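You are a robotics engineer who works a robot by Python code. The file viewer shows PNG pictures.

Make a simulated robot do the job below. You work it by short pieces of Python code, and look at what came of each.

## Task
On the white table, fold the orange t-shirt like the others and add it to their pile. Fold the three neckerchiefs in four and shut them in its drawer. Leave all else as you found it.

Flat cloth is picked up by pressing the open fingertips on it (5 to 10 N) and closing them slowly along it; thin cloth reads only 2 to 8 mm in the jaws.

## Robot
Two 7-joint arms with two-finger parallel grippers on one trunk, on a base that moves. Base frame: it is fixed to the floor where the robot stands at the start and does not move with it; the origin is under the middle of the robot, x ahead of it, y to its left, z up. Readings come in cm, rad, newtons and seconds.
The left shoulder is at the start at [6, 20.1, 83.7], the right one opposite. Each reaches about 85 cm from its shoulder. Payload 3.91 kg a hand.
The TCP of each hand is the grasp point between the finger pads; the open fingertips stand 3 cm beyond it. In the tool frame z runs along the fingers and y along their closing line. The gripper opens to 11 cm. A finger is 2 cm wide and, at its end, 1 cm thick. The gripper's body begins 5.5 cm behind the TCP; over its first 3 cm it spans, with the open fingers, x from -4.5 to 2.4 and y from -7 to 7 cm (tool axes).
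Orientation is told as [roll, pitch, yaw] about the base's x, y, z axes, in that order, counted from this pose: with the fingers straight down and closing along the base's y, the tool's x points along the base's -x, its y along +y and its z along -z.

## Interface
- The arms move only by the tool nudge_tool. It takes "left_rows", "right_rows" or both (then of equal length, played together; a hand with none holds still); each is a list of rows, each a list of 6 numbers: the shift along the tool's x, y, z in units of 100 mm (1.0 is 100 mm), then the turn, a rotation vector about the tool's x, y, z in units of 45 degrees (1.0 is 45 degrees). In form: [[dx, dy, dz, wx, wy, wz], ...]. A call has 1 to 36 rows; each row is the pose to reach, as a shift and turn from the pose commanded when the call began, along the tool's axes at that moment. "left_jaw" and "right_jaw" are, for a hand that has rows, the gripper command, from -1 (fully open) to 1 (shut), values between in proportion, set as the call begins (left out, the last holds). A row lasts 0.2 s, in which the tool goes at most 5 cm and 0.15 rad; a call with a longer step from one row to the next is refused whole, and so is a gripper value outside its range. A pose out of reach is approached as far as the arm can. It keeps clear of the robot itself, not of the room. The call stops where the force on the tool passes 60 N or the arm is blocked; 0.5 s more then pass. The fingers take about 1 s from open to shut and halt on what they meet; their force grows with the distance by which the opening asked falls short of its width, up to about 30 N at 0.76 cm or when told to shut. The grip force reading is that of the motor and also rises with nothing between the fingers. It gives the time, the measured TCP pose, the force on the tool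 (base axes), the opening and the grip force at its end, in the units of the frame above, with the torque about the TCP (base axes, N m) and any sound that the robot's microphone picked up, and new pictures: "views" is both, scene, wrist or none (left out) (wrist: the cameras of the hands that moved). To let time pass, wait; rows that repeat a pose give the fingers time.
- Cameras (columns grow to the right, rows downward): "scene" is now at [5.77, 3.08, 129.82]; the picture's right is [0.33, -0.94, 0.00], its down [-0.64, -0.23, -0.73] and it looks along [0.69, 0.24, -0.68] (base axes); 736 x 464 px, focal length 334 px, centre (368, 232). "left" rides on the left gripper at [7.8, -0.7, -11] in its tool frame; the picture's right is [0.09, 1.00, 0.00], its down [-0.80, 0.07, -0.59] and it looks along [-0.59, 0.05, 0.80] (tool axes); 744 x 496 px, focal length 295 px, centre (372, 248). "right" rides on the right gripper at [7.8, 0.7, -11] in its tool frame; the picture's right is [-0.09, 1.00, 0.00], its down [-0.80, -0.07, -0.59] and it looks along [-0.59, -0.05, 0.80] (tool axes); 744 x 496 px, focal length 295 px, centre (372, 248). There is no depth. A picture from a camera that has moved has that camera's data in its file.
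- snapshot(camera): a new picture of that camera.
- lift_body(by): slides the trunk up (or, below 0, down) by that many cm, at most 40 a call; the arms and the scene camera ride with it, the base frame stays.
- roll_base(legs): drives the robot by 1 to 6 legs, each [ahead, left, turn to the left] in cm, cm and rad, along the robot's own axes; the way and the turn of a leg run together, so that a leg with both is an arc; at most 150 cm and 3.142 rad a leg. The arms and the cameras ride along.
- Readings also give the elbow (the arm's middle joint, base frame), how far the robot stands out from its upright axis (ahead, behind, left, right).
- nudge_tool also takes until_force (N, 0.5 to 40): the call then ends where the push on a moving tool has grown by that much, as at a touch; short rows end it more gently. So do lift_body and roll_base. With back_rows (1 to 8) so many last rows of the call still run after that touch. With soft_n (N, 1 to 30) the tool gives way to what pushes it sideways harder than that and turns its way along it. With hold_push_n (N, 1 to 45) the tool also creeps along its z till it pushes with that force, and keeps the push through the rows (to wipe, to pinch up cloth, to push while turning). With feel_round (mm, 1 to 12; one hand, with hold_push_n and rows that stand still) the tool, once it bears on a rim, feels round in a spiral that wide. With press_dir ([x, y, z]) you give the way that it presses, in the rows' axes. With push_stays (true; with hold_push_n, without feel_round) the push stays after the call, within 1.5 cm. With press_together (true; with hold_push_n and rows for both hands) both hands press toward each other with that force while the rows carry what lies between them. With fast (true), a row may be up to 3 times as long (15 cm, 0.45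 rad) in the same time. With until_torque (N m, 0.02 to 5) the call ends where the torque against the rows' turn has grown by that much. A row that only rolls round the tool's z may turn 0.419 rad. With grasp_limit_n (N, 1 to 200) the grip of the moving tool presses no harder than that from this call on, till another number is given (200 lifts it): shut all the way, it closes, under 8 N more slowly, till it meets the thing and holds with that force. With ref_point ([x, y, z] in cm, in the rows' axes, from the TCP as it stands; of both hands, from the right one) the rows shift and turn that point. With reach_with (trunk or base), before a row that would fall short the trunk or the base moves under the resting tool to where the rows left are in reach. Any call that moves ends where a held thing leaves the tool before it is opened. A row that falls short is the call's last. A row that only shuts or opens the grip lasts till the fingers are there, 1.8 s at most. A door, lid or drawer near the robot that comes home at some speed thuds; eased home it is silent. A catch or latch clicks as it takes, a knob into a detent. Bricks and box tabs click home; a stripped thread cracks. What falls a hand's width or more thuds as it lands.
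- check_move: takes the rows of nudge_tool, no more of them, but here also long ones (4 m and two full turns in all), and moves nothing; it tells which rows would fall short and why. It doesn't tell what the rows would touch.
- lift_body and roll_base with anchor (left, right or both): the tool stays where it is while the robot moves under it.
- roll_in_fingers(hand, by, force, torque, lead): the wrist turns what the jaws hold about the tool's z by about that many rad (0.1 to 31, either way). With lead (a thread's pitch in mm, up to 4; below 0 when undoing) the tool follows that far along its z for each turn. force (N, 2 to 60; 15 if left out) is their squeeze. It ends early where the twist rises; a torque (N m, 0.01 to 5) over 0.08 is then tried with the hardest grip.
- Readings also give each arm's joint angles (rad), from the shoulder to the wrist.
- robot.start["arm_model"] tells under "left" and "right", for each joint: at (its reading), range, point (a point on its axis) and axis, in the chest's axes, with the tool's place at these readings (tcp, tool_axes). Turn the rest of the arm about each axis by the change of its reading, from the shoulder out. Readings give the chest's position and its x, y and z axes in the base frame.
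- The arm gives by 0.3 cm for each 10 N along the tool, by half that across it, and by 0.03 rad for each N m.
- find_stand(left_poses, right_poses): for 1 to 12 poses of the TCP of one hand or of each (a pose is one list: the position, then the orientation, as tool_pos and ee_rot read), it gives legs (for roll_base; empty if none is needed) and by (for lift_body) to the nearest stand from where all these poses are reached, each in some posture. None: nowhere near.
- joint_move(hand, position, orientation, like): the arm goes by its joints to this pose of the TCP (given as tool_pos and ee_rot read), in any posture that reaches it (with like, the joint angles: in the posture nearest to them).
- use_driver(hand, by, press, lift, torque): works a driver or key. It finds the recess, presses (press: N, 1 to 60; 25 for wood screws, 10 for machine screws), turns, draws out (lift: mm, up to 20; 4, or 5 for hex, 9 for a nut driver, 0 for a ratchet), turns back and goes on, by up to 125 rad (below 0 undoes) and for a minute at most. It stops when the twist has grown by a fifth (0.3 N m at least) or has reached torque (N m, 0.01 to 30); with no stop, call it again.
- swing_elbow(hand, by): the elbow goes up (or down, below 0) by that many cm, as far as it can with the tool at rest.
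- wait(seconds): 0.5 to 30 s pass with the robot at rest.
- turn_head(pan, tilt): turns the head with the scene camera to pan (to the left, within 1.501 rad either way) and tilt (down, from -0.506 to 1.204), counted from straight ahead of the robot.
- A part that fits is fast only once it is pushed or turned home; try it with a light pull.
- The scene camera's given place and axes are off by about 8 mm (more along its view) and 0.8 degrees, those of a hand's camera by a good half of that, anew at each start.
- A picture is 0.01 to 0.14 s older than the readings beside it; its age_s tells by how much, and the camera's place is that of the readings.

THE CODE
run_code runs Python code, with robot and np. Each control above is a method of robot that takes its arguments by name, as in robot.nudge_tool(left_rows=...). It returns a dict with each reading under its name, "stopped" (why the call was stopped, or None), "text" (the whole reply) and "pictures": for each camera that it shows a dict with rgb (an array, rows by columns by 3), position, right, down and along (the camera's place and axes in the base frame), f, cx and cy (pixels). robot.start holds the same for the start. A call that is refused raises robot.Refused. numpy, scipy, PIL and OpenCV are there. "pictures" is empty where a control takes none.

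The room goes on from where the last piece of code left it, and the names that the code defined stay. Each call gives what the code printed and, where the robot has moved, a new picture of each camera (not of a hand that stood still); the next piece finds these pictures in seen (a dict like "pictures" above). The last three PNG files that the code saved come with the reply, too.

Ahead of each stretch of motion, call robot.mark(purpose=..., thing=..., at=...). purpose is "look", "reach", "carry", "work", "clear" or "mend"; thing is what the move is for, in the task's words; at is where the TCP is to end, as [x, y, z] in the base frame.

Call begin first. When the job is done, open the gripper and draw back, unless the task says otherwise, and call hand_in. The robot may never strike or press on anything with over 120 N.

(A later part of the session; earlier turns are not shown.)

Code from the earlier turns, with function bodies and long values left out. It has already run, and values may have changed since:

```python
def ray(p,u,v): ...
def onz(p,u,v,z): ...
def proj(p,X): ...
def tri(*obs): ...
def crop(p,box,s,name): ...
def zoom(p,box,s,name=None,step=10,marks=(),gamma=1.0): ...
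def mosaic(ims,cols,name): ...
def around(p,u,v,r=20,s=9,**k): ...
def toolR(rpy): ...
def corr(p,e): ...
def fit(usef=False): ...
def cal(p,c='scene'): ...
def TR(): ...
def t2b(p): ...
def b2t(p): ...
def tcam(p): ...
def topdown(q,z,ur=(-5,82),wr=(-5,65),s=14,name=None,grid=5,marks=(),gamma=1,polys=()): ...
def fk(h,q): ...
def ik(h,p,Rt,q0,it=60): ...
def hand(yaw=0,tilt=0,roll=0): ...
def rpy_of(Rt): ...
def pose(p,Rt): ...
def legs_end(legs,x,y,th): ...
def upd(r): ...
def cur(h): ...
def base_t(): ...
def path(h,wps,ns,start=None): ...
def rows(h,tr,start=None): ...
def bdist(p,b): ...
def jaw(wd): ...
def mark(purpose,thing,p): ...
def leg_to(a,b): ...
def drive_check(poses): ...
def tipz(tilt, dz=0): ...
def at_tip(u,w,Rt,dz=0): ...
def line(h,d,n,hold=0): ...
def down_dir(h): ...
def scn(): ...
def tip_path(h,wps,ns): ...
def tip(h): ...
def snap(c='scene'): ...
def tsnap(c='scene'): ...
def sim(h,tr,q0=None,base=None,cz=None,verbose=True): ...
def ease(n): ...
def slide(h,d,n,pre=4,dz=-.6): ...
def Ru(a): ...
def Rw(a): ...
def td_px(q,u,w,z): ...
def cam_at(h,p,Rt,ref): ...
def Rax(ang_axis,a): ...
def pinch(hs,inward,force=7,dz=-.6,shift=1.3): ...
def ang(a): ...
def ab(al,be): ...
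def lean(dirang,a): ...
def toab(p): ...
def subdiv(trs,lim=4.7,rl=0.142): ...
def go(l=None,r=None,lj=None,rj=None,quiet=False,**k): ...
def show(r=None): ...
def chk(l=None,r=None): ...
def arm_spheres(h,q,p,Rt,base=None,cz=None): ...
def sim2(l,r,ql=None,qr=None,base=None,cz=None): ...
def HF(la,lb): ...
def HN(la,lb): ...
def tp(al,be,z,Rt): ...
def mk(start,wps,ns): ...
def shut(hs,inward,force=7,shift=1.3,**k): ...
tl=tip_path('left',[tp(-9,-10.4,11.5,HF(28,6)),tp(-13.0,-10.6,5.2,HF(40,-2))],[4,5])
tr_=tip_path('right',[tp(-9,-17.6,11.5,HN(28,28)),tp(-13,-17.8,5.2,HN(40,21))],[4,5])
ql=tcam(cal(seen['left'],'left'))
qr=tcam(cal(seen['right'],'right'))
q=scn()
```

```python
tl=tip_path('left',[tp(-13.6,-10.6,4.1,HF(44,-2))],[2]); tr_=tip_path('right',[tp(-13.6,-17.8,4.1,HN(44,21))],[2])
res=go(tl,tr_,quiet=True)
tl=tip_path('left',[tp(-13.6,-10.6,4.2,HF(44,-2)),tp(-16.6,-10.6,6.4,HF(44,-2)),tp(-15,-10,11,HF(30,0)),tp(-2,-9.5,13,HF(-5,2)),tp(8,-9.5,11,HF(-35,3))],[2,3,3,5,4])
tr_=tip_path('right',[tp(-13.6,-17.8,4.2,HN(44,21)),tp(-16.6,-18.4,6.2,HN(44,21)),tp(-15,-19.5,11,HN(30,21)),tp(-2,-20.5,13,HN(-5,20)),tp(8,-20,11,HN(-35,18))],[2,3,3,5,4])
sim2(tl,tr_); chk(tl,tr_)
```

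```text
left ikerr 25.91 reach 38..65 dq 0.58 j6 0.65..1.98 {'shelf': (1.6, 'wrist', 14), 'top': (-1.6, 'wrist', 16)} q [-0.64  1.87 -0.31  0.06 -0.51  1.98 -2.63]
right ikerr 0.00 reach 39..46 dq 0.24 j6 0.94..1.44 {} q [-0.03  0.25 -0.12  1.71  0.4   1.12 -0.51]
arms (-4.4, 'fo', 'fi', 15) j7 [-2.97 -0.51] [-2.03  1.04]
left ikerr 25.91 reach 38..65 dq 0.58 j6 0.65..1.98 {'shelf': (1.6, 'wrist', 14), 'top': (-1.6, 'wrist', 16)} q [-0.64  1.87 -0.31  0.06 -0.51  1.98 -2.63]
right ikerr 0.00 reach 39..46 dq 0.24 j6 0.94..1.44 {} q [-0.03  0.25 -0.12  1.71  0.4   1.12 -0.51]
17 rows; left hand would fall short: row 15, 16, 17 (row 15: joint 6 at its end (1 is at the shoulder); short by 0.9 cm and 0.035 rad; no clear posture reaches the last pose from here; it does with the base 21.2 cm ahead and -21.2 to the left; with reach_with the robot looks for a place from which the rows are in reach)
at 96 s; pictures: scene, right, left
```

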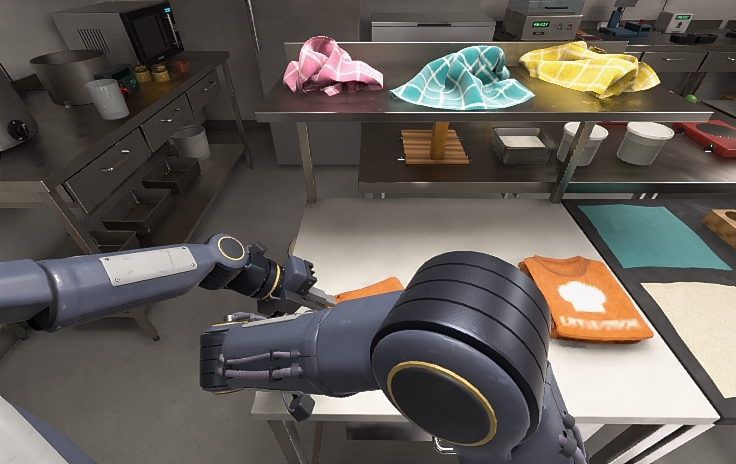

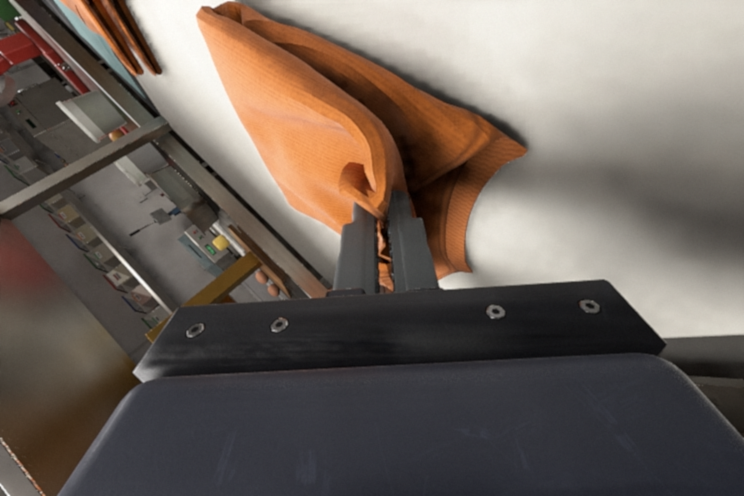

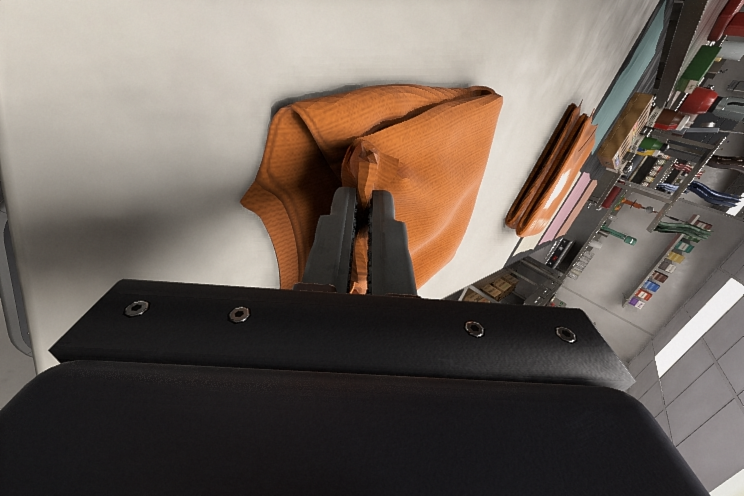

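```python
tl=tip_path('left',[tp(-13.6,-10.6,4.2,HF(44,-2)),tp(-16.8,-10.6,6.2,HF(44,-2)),tp(-17,-10,10,HF(32,0)),tp(-13,-9,14,HF(0,2))],[2,3,2,5])
tr_=tip_path('right',[tp(-13.6,-17.8,4.2,HN(44,21)),tp(-16.8,-18.4,6.0,HN(44,21)),tp(-17,-19.5,10,HN(32,21)),tp(-13,-20.5,14,HN(0,20))],[2,3,2,5])
sim2(tl,tr_); chk(tl,tr_)
mark('clear','orange t-shirt: let go of the hem',tr_[-1][0])
res=go(tl,tr_,lj=jaw(3.0),rj=jaw(3.0))
mark('reach','folded orange t-shirt',tr_[-1][0]+[26,3,0])
res=upd(robot.roll_base(legs=[leg_to(base_t(),(46,-25.5,np.pi/2))])); show()
q=tsnap(); topdown(q,87,ur=(-3,60),wr=(-2,50),s=20,name='b.png')
```

```text
left ikerr 0.00 reach 38..51 dq 0.16 j6 0.65..1.52 {} q [-0.14  0.56  0.5   1.32 -0.57  1.52 -2.12]
right ikerr 0.00 reach 41..46 dq 0.09 j6 1.06..1.44 {} q [-0.79  0.34  0.1   1.76 -0.5   1.06  0.73]
arms (2.3, 'bo', 'bo', 0) j7 [-2.97  0.73] [-2.12  1.04]
left ikerr 0.00 reach 38..51 dq 0.16 j6 0.65..1.52 {} q [-0.14  0.56  0.5   1.32 -0.57  1.52 -2.12]
right ikerr 0.00 reach 41..46 dq 0.09 j6 1.06..1.44 {} q [-0.79  0.34  0.1   1.76 -0.5   1.06  0.73]
12 rows; every row is in reach
left tip [11.84 20.29 14.  ] ytr [-161.   -2.   -0.] F [-0.2 -0.4  0.4] jaw 3.03 0.0 elb [ -8.  -4. 123.] q [-0.09  0.58  0.6   1.32 -0.63  1.55 -2.08]
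right tip [15.56  9.47 14.12] ytr [19. 20.  0.] F [0.2 0.4 0.2] jaw 3.03 0.0 elb [ 44. -15. 128.] q [-0.8   0.33  0.09  1.76 -0.5   1.07  0.74]
t 99.4 base [ 19.709 -28.486   1.566] chest z 95.59
left tip [37.45 23.3  13.95] ytr [-160.   -2.   -0.] F [-0.1 -0.2 -0.2] jaw 3.03 0.1 elb [ 17.  -1. 123.] q [-0.08  0.58  0.6   1.32 -0.62  1.55 -2.08]
right tip [41.28 12.51 14.09] ytr [20. 20.  0.] F [-0.2  0.4  0.5] jaw 3.03 0.0 elb [ 69. -12. 128.] q [-0.8   0.33  0.09  1.76 -0.5   1.06  0.74]
t 101.6 base [ 45.893 -25.75    1.576] chest z 95.59
at 102 s; pictures: scene, right, left, b.png
```

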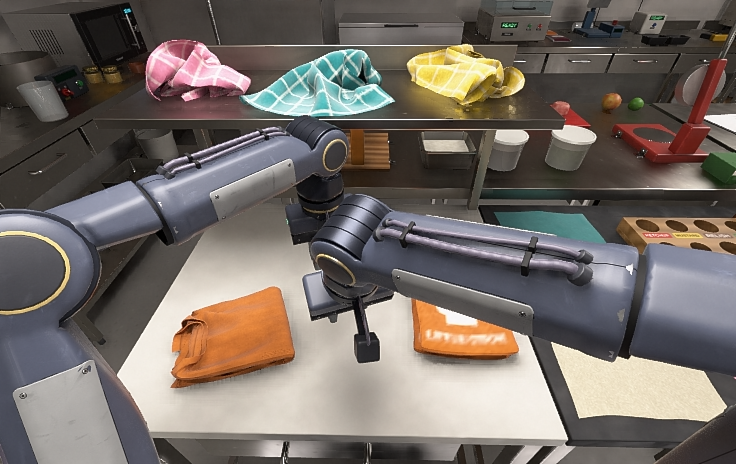

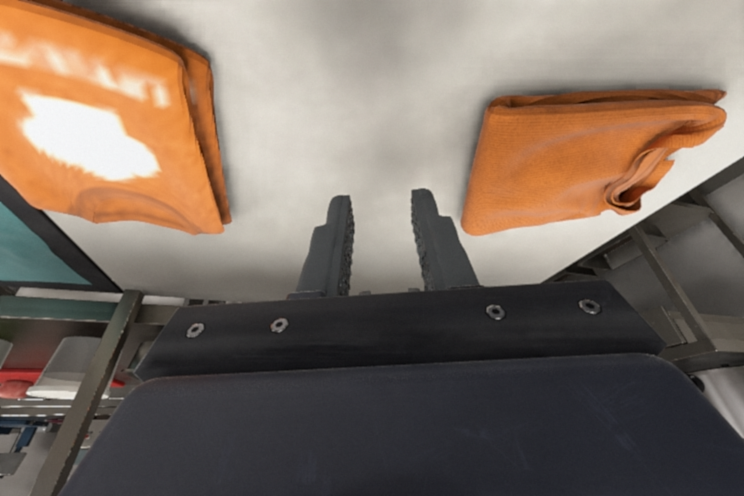

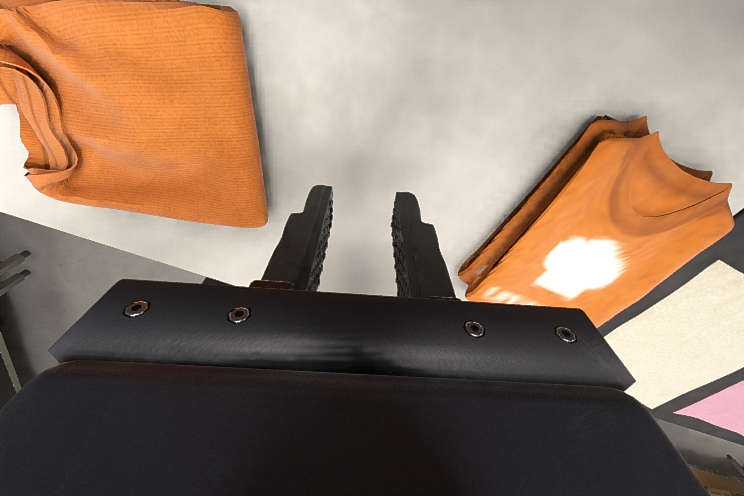

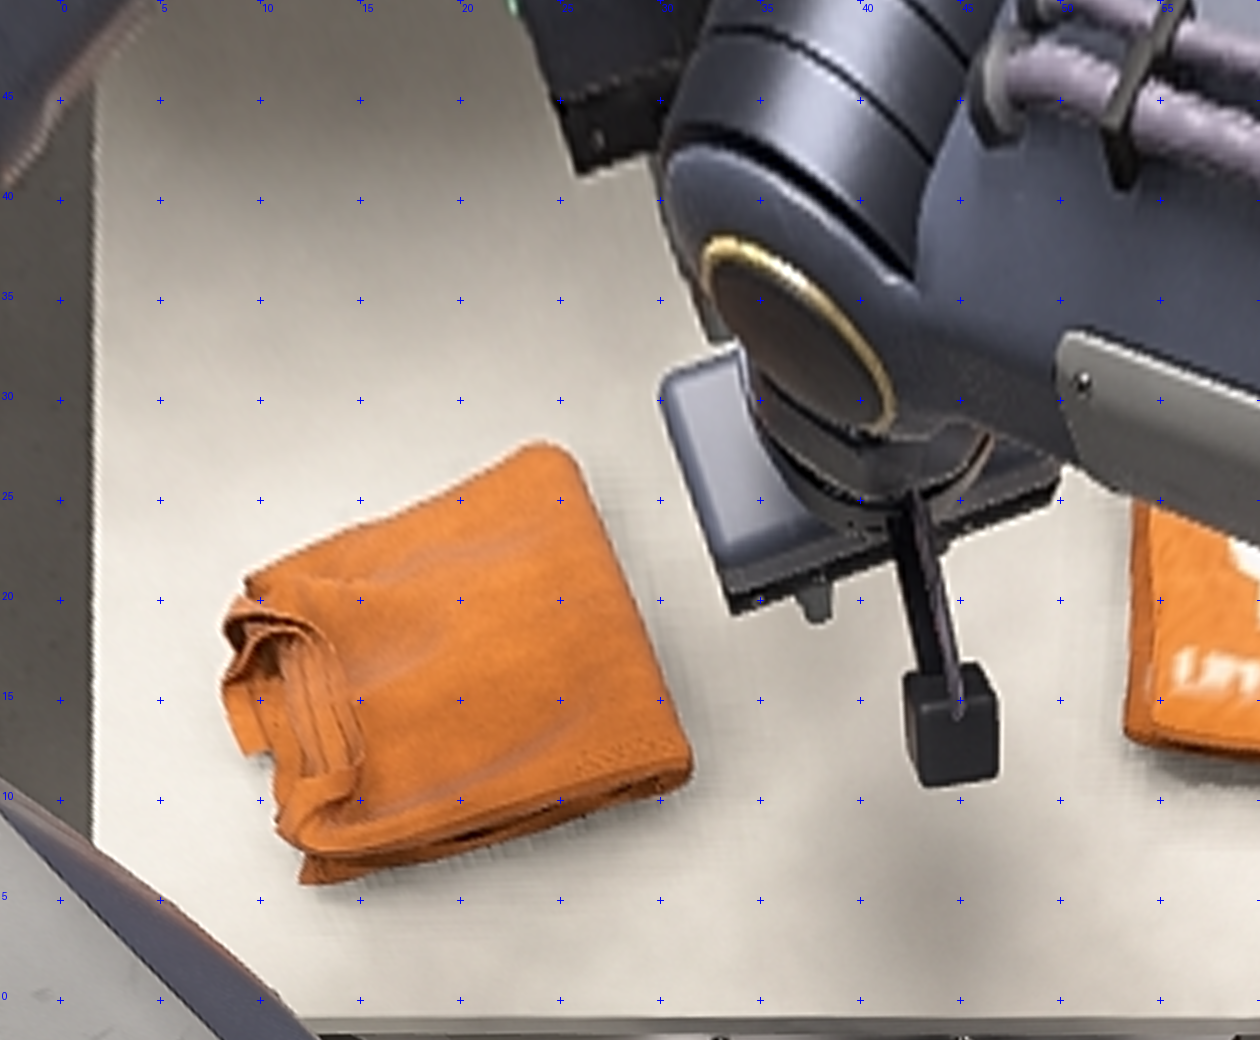

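```python
ql=tcam(cal(seen['left'],'left')); qr=tcam(cal(seen['right'],'right')); q=scn()
for n,o in {'near corner':[(ql,265,222),(qr,491,104),(q,294,354)],'far corner':[(ql,232,10),(qr,467,230),(q,276,289)]}.items():
    X,e=tri(*o); print(n,X.round(1),toab(X),e)
for n,c,uv in [('L sil',ql,(255,120)),('R sil',qr,(474,165)),('S sil',q,(288,322))]:
    print(n,[toab(onz(c,*uv,z)) for z in(86,86.7,87.5,88.5)])
for n,o in {'pile NL top':[(ql,467,297),(qr,183,57),(q,418,349)],'pile collar L':[(ql,657,131),(qr,196,234)],'pile collar R':[(ql,732,184),(qr,69,229)]}.items():
    X,e=tri(*o); print(n,X.round(1),e)
zoom(qr,(450,70,744,250),4.8,'a.png',step=50); zoom(q,(160,275,310,400),8,'b.png',step=20); zoom(qr,(0,0,260,250),4,'c.png',step=20)
```

```text
near corner [31.5 11.9 86.9] [  2.9 -23.4] [array([ 0.4, -0. ]), array([0.1, 3.4]), array([0.2, 1.4])]
far corner [25.1 27.3 86.9] [ 1.8 -6.8] [array([-7.4, -2.4]), array([-0.7, -1. ]), array([ 1.7, -0.3])]
L sil [array([  2.7, -14. ]), array([  2.9, -13.9]), array([  3.2, -13.7]), array([  3.6, -13.5])]
R sil [array([  2.6, -16.6]), array([  2.9, -17.2]), array([  3.3, -18. ]), array([  3.7, -18.9])]
S sil [array([  2.7, -15.3]), array([  2.8, -15.8]), array([  2.8, -16.4]), array([  2.9, -17.1])]
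pile NL top [54.1 12.9 88.5] [array([-4.7, -1.2]), array([-1.1,  0.2]), array([ 2. , -1.4])]
pile collar L [57.8 34.1 88. ] [array([-2.4, -0.6]), array([-1.2,  0.7])]
pile collar R [69.4 34.1 88.3] [array([13.1,  5.3]), array([ 9.5, -5.1])]
at 102 s; pictures: a.png, b.png, c.png
```

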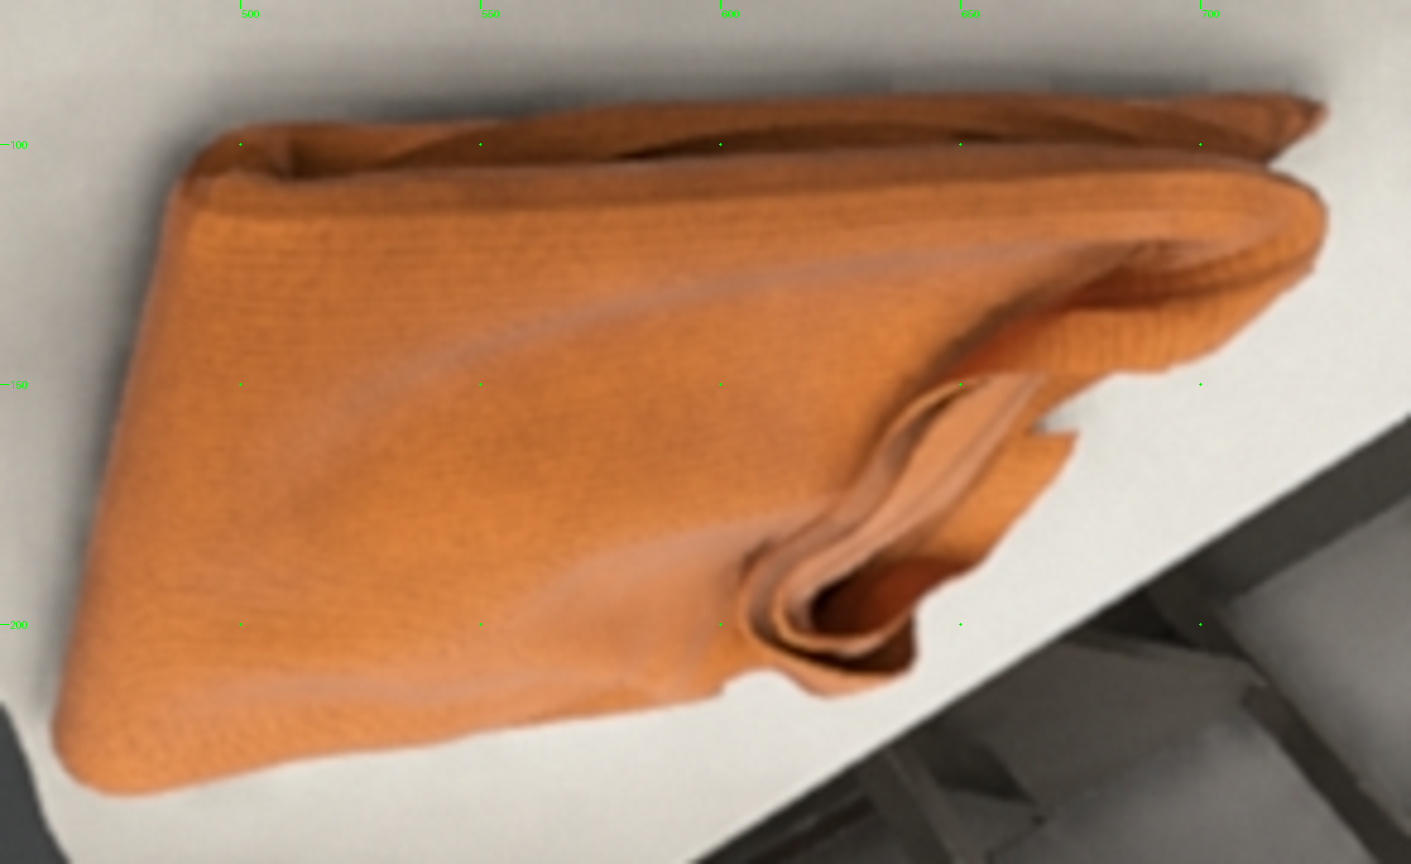

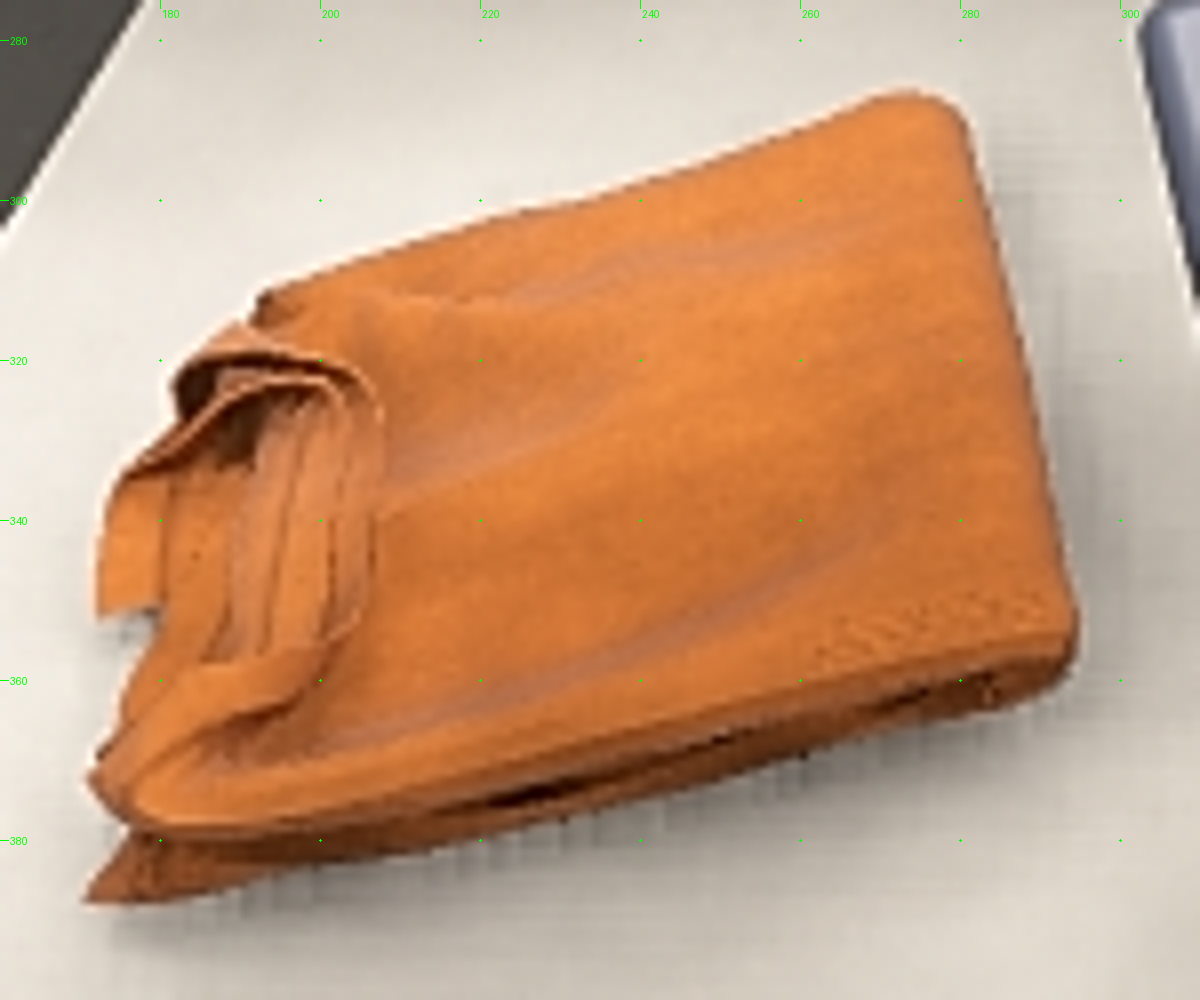

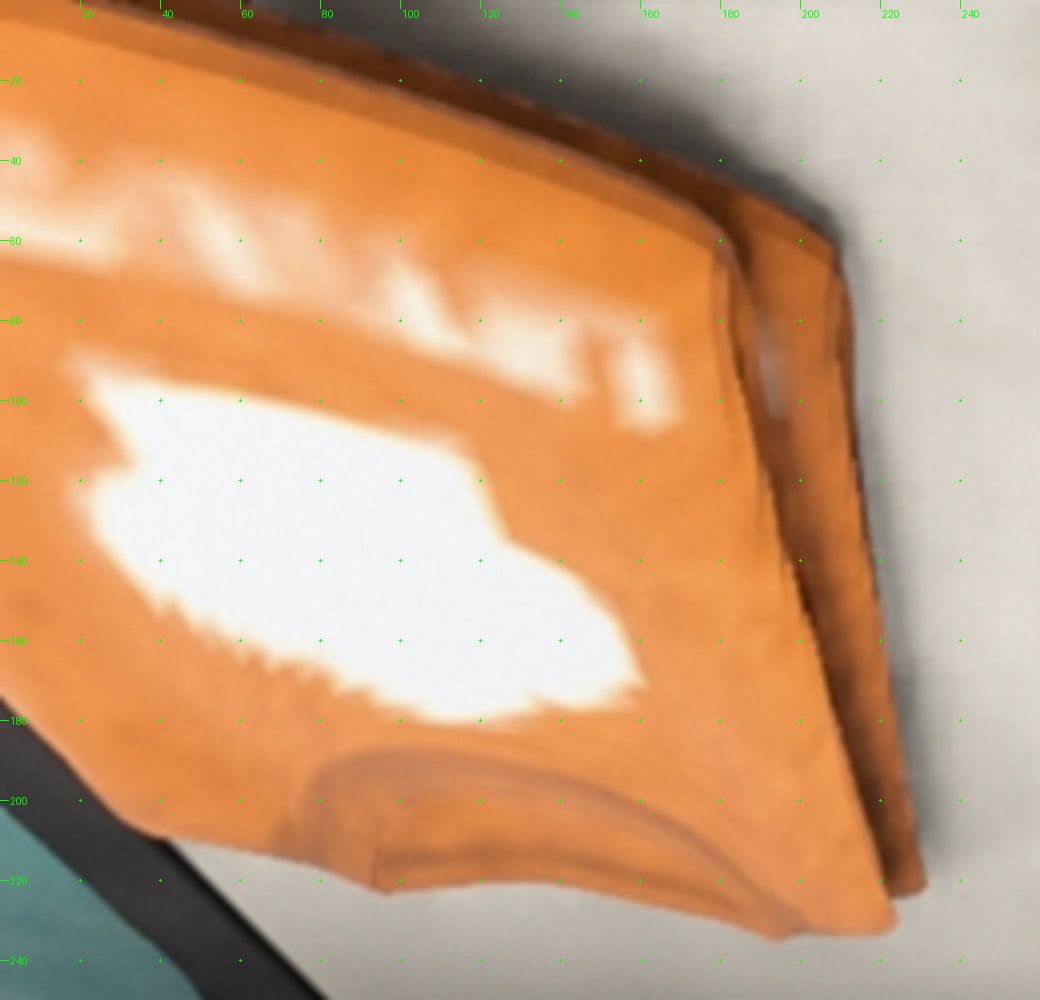

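```python
for o in ([(q,207,327),(qr,604,195),(ql,78,165)],[(q,203,355),(qr,643,151)]):
    X,e=tri(*o); print(X.round(1),toab(X),e)
TH=42; OP=3.4
al_mid=2.85-OP/2*np.cos(np.radians(TH)); h_mid=0.55+OP/2*np.sin(np.radians(TH))
SR=HN(-TH,14); SL=HF(-TH,0)
tr_=tip_path('right',[tp(5,-19.6,8.5,HN(-32,16)),tp(al_mid+.3,-19.3,4.6,SR),tp(al_mid,-19.3,h_mid+0.25,SR)],[5,3,3])
RS=lean(19.3,8)@hand(-115)
tl=tip_path('left',[tp(2,-12,11,hand(-135)),tp(-7,-14,7,RS),tp(-8,-14,5.5,RS)],[5,4,2])
sim2(tl,tr_); chk(tl,tr_)
mark('reach','folded orange t-shirt: fold end',tr_[-1][0])
res=go(tl,tr_,lj=jaw(3.4),rj=jaw(OP))
```

```text
[17.9 14.4 91.5] [ -9.2 -16.6] [array([9.3, 1. ]), array([16.1, -0.2]), array([-12.2,  -9.1])]
[15.1 12.  87.1] [-12.7 -18. ] [array([ 0.1, -1.6]), array([ 1.5, -3.1])]
left ikerr 0.00 reach 42..51 dq 0.09 j6 1.13..1.53 {} q [ 0.45  0.25  0.41  1.75 -0.35  1.13 -1.92]
right ikerr 0.00 reach 41..43 dq 0.10 j6 0.43..0.97 {'top': (3.7, 'body', 10)} q [-0.25  0.77  0.43  1.76  0.12  0.43  0.19]
arms (1.9, 'bo', 'bo', 3) j7 [-2.05  0.19] [-1.89  0.67]
left ikerr 0.00 reach 42..51 dq 0.09 j6 1.13..1.53 {} q [ 0.45  0.25  0.41  1.75 -0.35  1.13 -1.92]
right ikerr 0.00 reach 41..43 dq 0.10 j6 0.43..0.97 {'top': (3.7, 'body', 10)} q [-0.25  0.77  0.43  1.76  0.12  0.43  0.19]
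11 rows; every row is in reach
left tip [18.1  17.26  5.47] ytr [-115.    6.    6.] F [ 0.2 -0.3  0.4] jaw 3.4 0.0 elb [ 11. -13. 126.] q [ 0.44  0.23  0.39  1.77 -0.33  1.13 -1.94]
right tip [28.95 15.4   2.03] ytr [10. 11. 43.] F [-0.4  0.8  5.3] jaw 3.37 0.1 elb [ 69.   3. 121.] q [-0.26  0.76  0.43  1.78  0.12  0.42  0.2 ]
t 104.2 base [ 45.889 -25.759   1.576] chest z 95.6
at 104 s; pictures: scene, right, left
```

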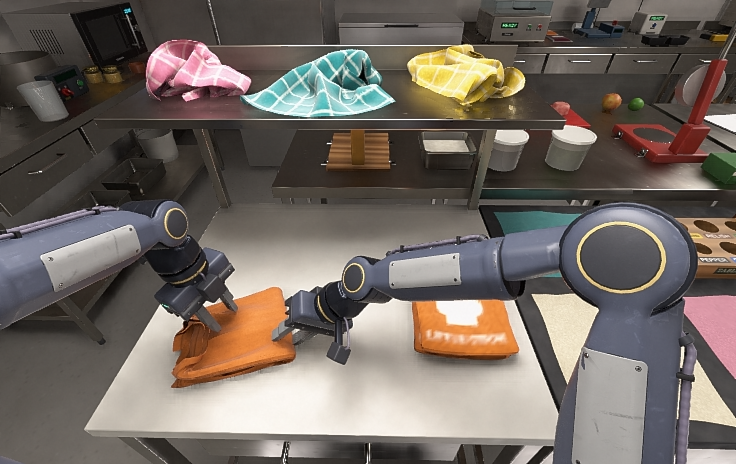

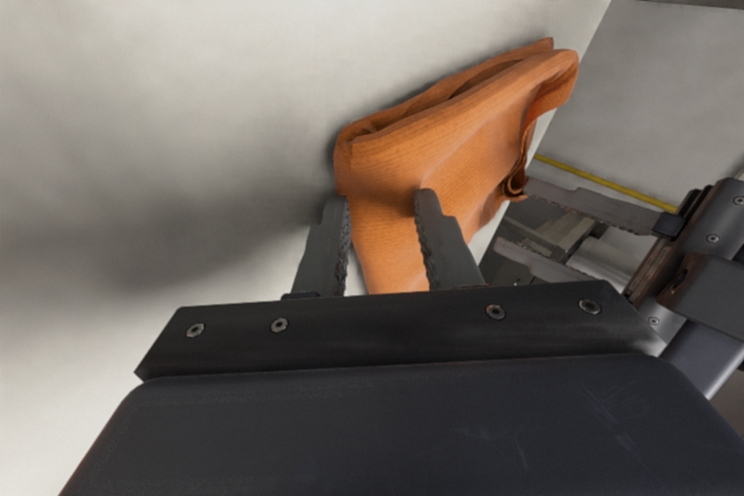

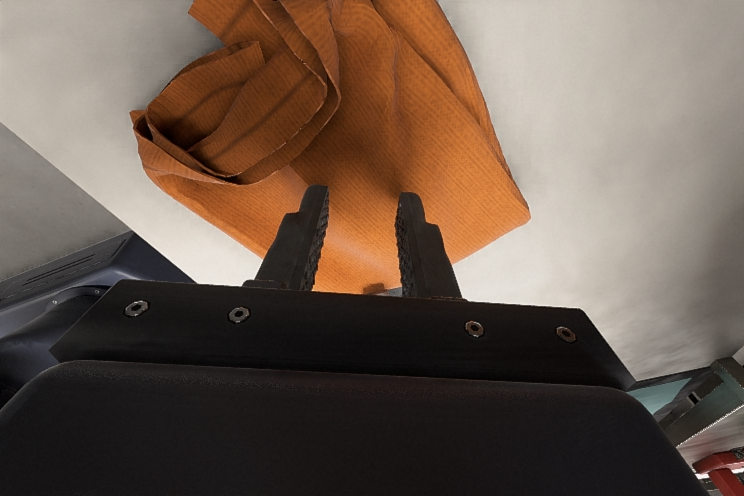

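```python
mark('reach','folded orange t-shirt: fold end',cur('right')[0])
res=go(None,line('right',[-0.1,0,-0.05],1,4),rj=1,grasp_limit_n=20)
ql=tsnap('left'); qr=tsnap('right'); q=tsnap()
for o in ([(q,207,330),(ql,340,95)],[(q,200,357),(ql,238,183)],[(q,174,350),(ql,260,42)]):
    X,e=tri(*o); print(X.round(1),toab(X),e)
zoom(qr,(300,20,600,300),4,'a.png',step=50); zoom(q,(160,275,330,400),7,'b.png',step=20)
```

```text
left tip [18.11 17.26  5.49] ytr [-115.    6.    6.] F [ 0.  -0.2  0.2] jaw 3.4 0.1 elb [ 11. -13. 126.] q [ 0.44  0.23  0.39  1.76 -0.33  1.13 -1.94]
right tip [28.8  15.41  1.9 ] ytr [10. 10. 43.] F [-0.1  0.7  1.4] jaw 0.52 23.3 elb [ 69.   3. 121.] q [-0.26  0.76  0.44  1.78  0.12  0.41  0.19]
t 105.7 base [ 45.88  -25.755   1.576] chest z 95.59
[13.7 17.5 86.5] [-12.1 -12.3] [array([ 1.9, -1.5]), array([-7.7, -3.4])]
[15.5 10.8 88.2] [-12.7 -19.2] [array([ 1.4, -0.7]), array([-4.6, -1.6])]
[ 9.6 14.2 85.7] [-17.1 -14.1] [array([ 8.2, -3.9]), array([-31.8, -17.4])]
at 106 s; pictures: scene, right, a.png, b.png
```

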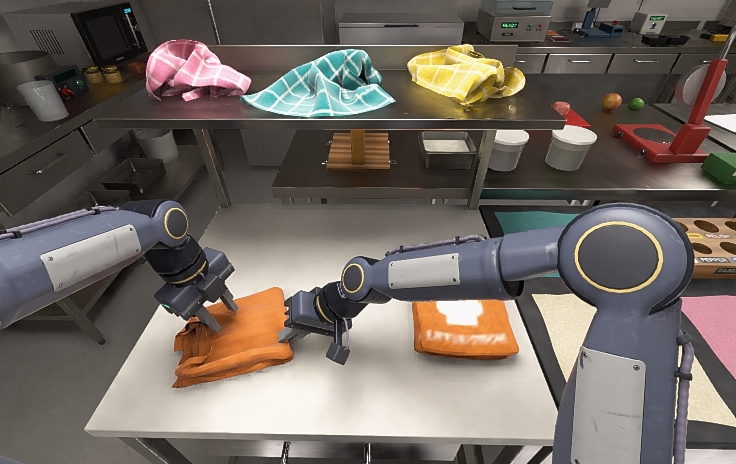

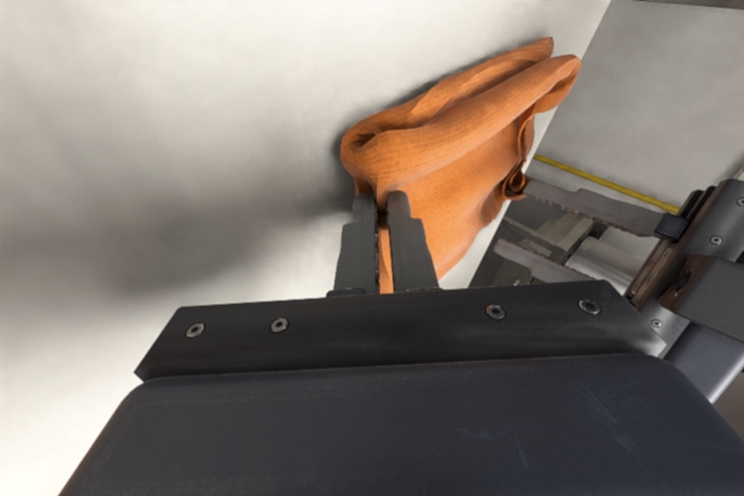

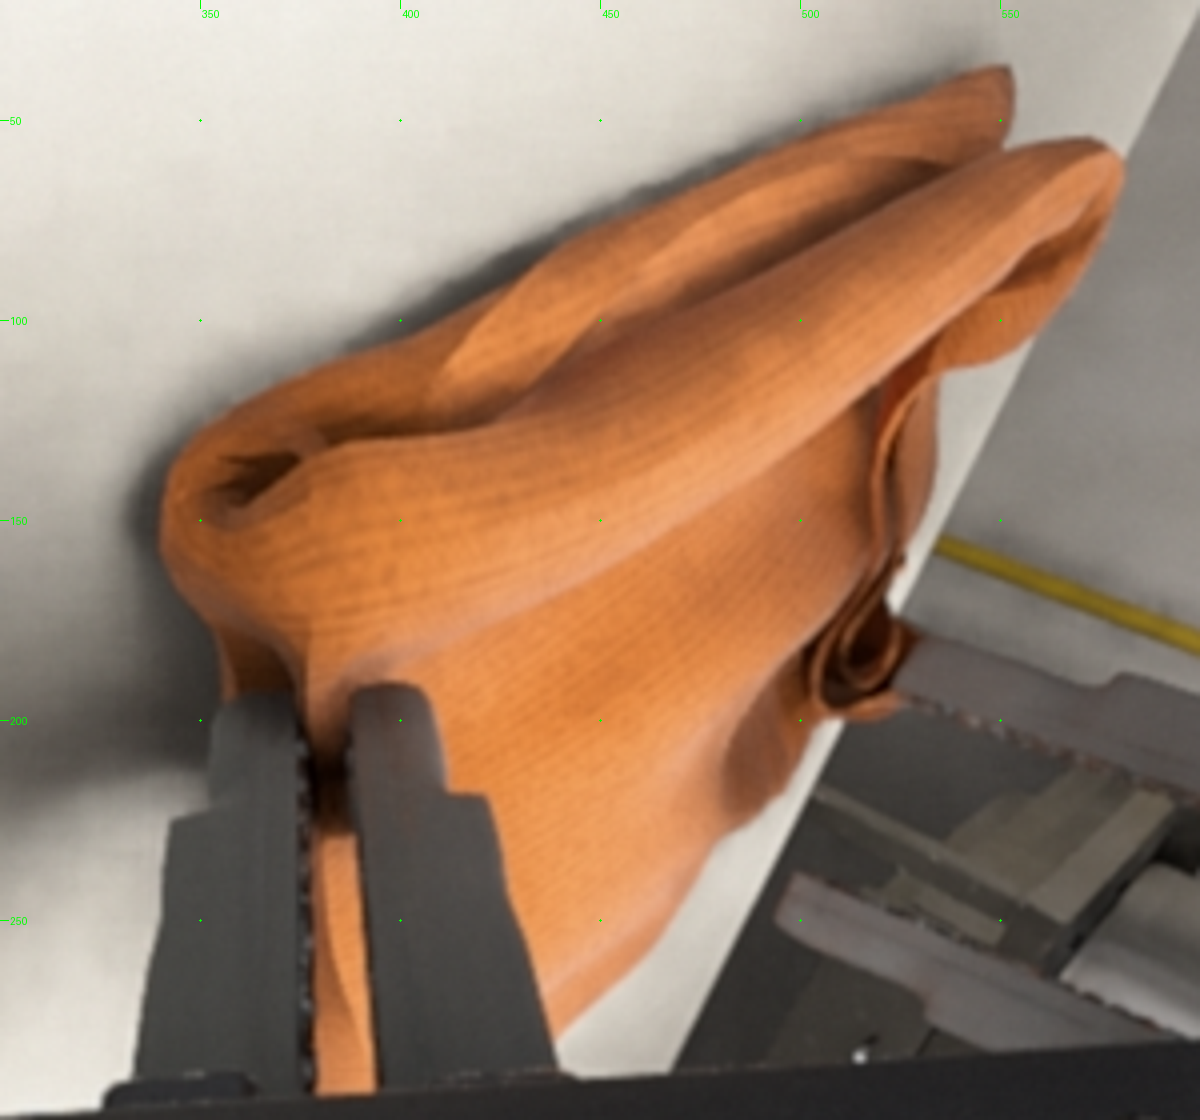

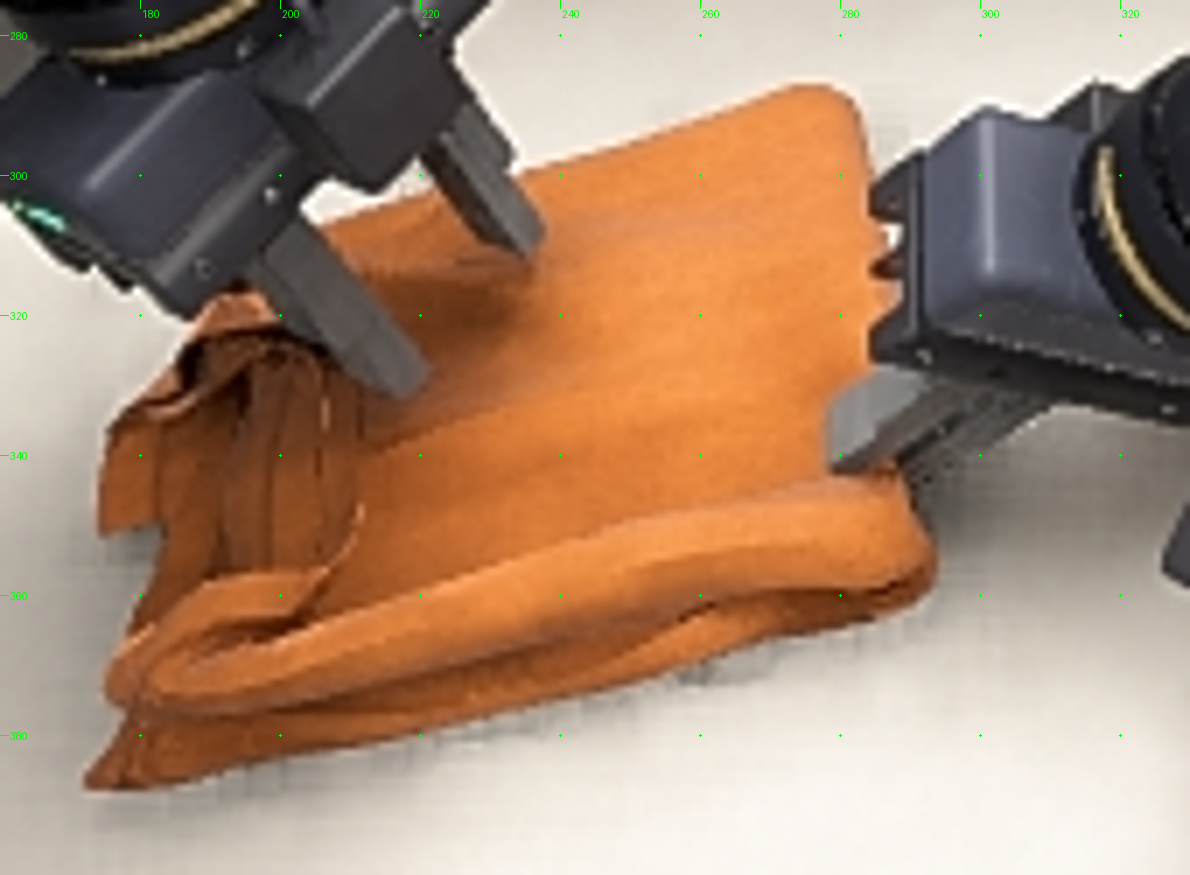

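```python
RS2=hand(-112)
tl=tip_path('left',[tp(-8.3,-15.2,2.9,RS2),tp(-11,-15.2,2.2,RS2),tp(-14,-15.2,1.9,RS2),tp(-18,-15.2,1.8,RS2),tp(-19,-14.5,5,RS2),tp(-12,-12,10,hand(-130))],[2,2,2,3,2,4])
sim('left',tl)
mark('work','folded orange t-shirt: smooth the hem',tl[8][0])
res=go(tl,None)
ql=tsnap('left'); qr=tsnap('right'); q=tsnap()
zoom(qr,(300,0,650,300),4,'a.png',step=50); zoom(q,(150,275,330,400),7,'b.png',step=20)
```

```text
left ikerr 0.00 reach 39..46 dq 0.12 j6 1.06..1.35 {} q [ 0.42  0.25  0.4   1.58 -0.46  1.35 -2.19]
left tip [13.76 17.79  9.99] ytr [-130.   -0.   -0.] F [ 0.2 -0.3  0.4] jaw 3.4 0.0 elb [ 12. -13. 126.] q [ 0.4   0.22  0.38  1.6  -0.45  1.34 -2.19]
right tip [28.86 15.4   1.88] ytr [10. 10. 43.] F [-0.1  0.4  1.7] jaw 0.52 18.7 elb [ 69.   3. 121.] q [-0.26  0.76  0.44  1.78  0.12  0.42  0.19]
t 109.2 base [ 45.88  -25.755   1.578] chest z 95.59
at 109 s; pictures: scene, left, a.png, b.png
```

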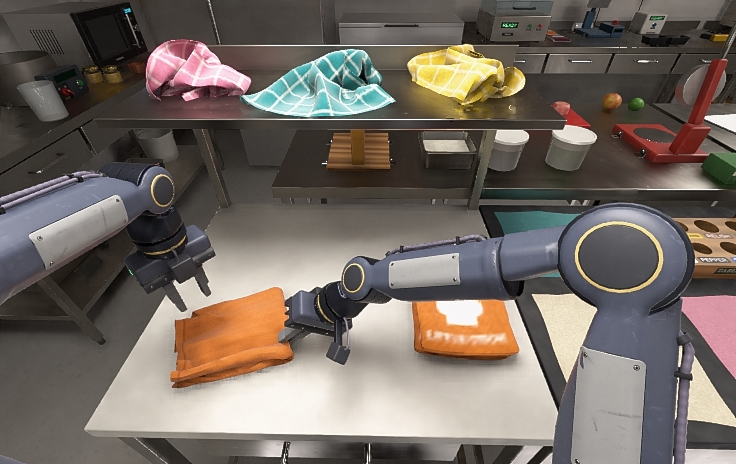

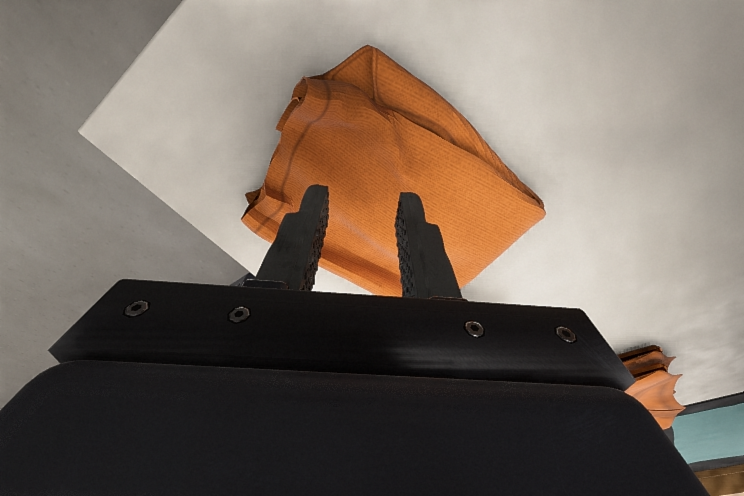

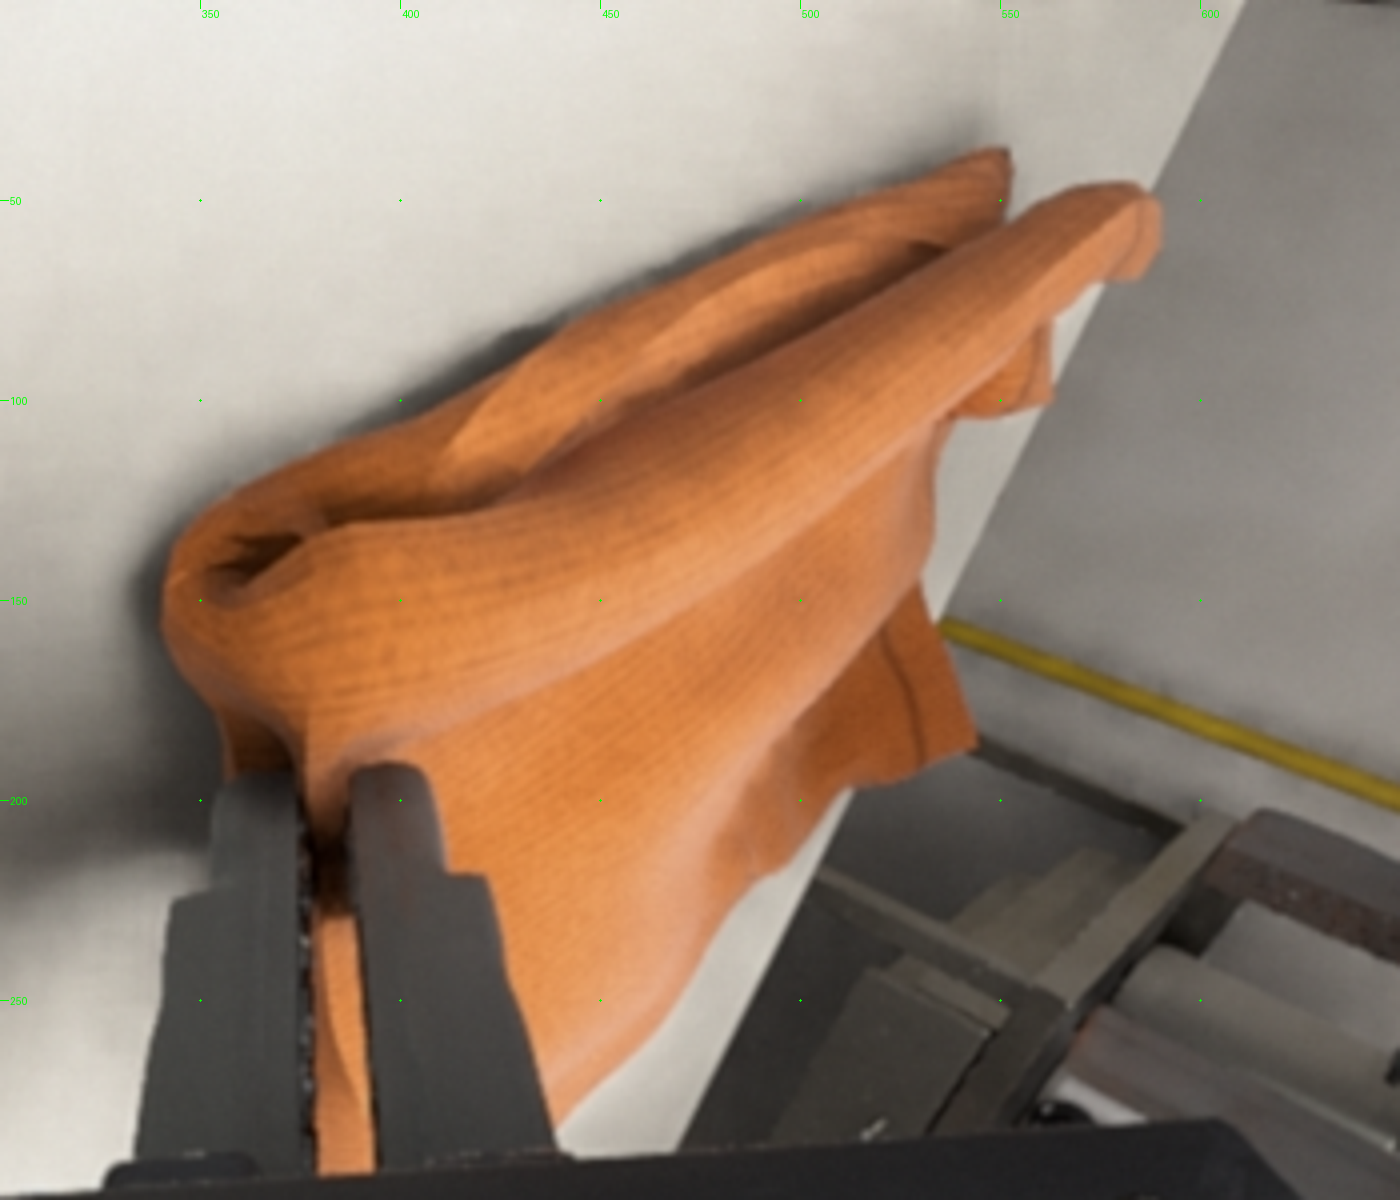

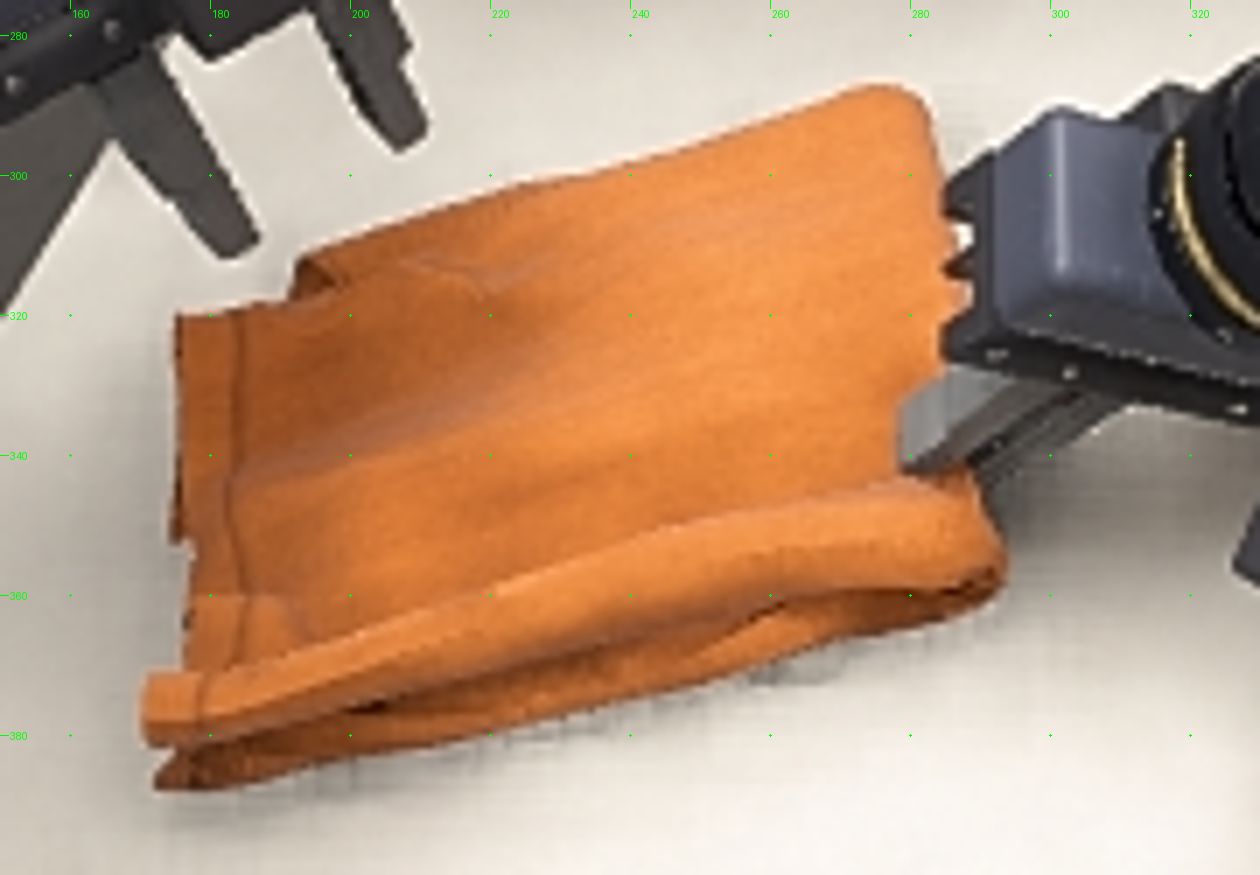

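```python
print([toab(onz(q,283,296,z)) for z in(86.5,87)],[toab(onz(ql,510,238,z)) for z in(86.5,87,87.5)])
tl=tip_path('left',[tp(-2,-9.5,8.5,HF(-18,0)),tp(al_mid+.3,-9.8,4.8,SL),tp(al_mid-.1,-9.9,h_mid+0.1,SL)],[5,4,3])
sim2(tl,[cur('right')]*len(tl)); chk(tl,None)
mark('reach','folded orange t-shirt: fold end',tl[-1][0])
res=go(tl,None)
```

```text
[array([ 2.6, -8.7]), array([ 2.6, -9.2])] [array([  3.1, -10.8]), array([  2.6, -10.7]), array([  2.2, -10.6])]
left ikerr 0.00 reach 47..53 dq 0.10 j6 1.41..1.87 {'shelf': (3.0, 'wrist', 5)} q [-0.16  0.93  0.31  1.27 -1.01  1.81 -2.11]
right ikerr 0.00 reach 41..41 dq 0.02 j6 0.43..0.43 {'top': (3.7, 'body', 11)} q [-0.25  0.77  0.43  1.76  0.12  0.43  0.19]
arms (2.7, 'fo', 'bo', 11) j7 [-2.3   0.19] [-2.11  0.19]
left ikerr 0.00 reach 47..53 dq 0.10 j6 1.41..1.87 {'shelf': (3.0, 'wrist', 5)} q [-0.16  0.93  0.31  1.27 -1.01  1.81 -2.11]
12 rows; every row is in reach
left tip [25.89 24.24  1.94] ytr [-161.    0.  -42.] F [ 1.5 -0.9  1.8] jaw 3.4 0.1 elb [ 23.   7. 117.] q [-0.19  0.91  0.26  1.3  -0.96  1.79 -2.11]
right tip [28.87 15.42  1.92] ytr [10. 10. 43.] F [-0.5  0.6  1.1] jaw 0.52 18.5 elb [ 69.   3. 121.] q [-0.26  0.76  0.43  1.78  0.12  0.42  0.2 ]
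t 111.9 base [ 45.889 -25.759   1.576] chest z 95.55
at 112 s; pictures: scene, left
```

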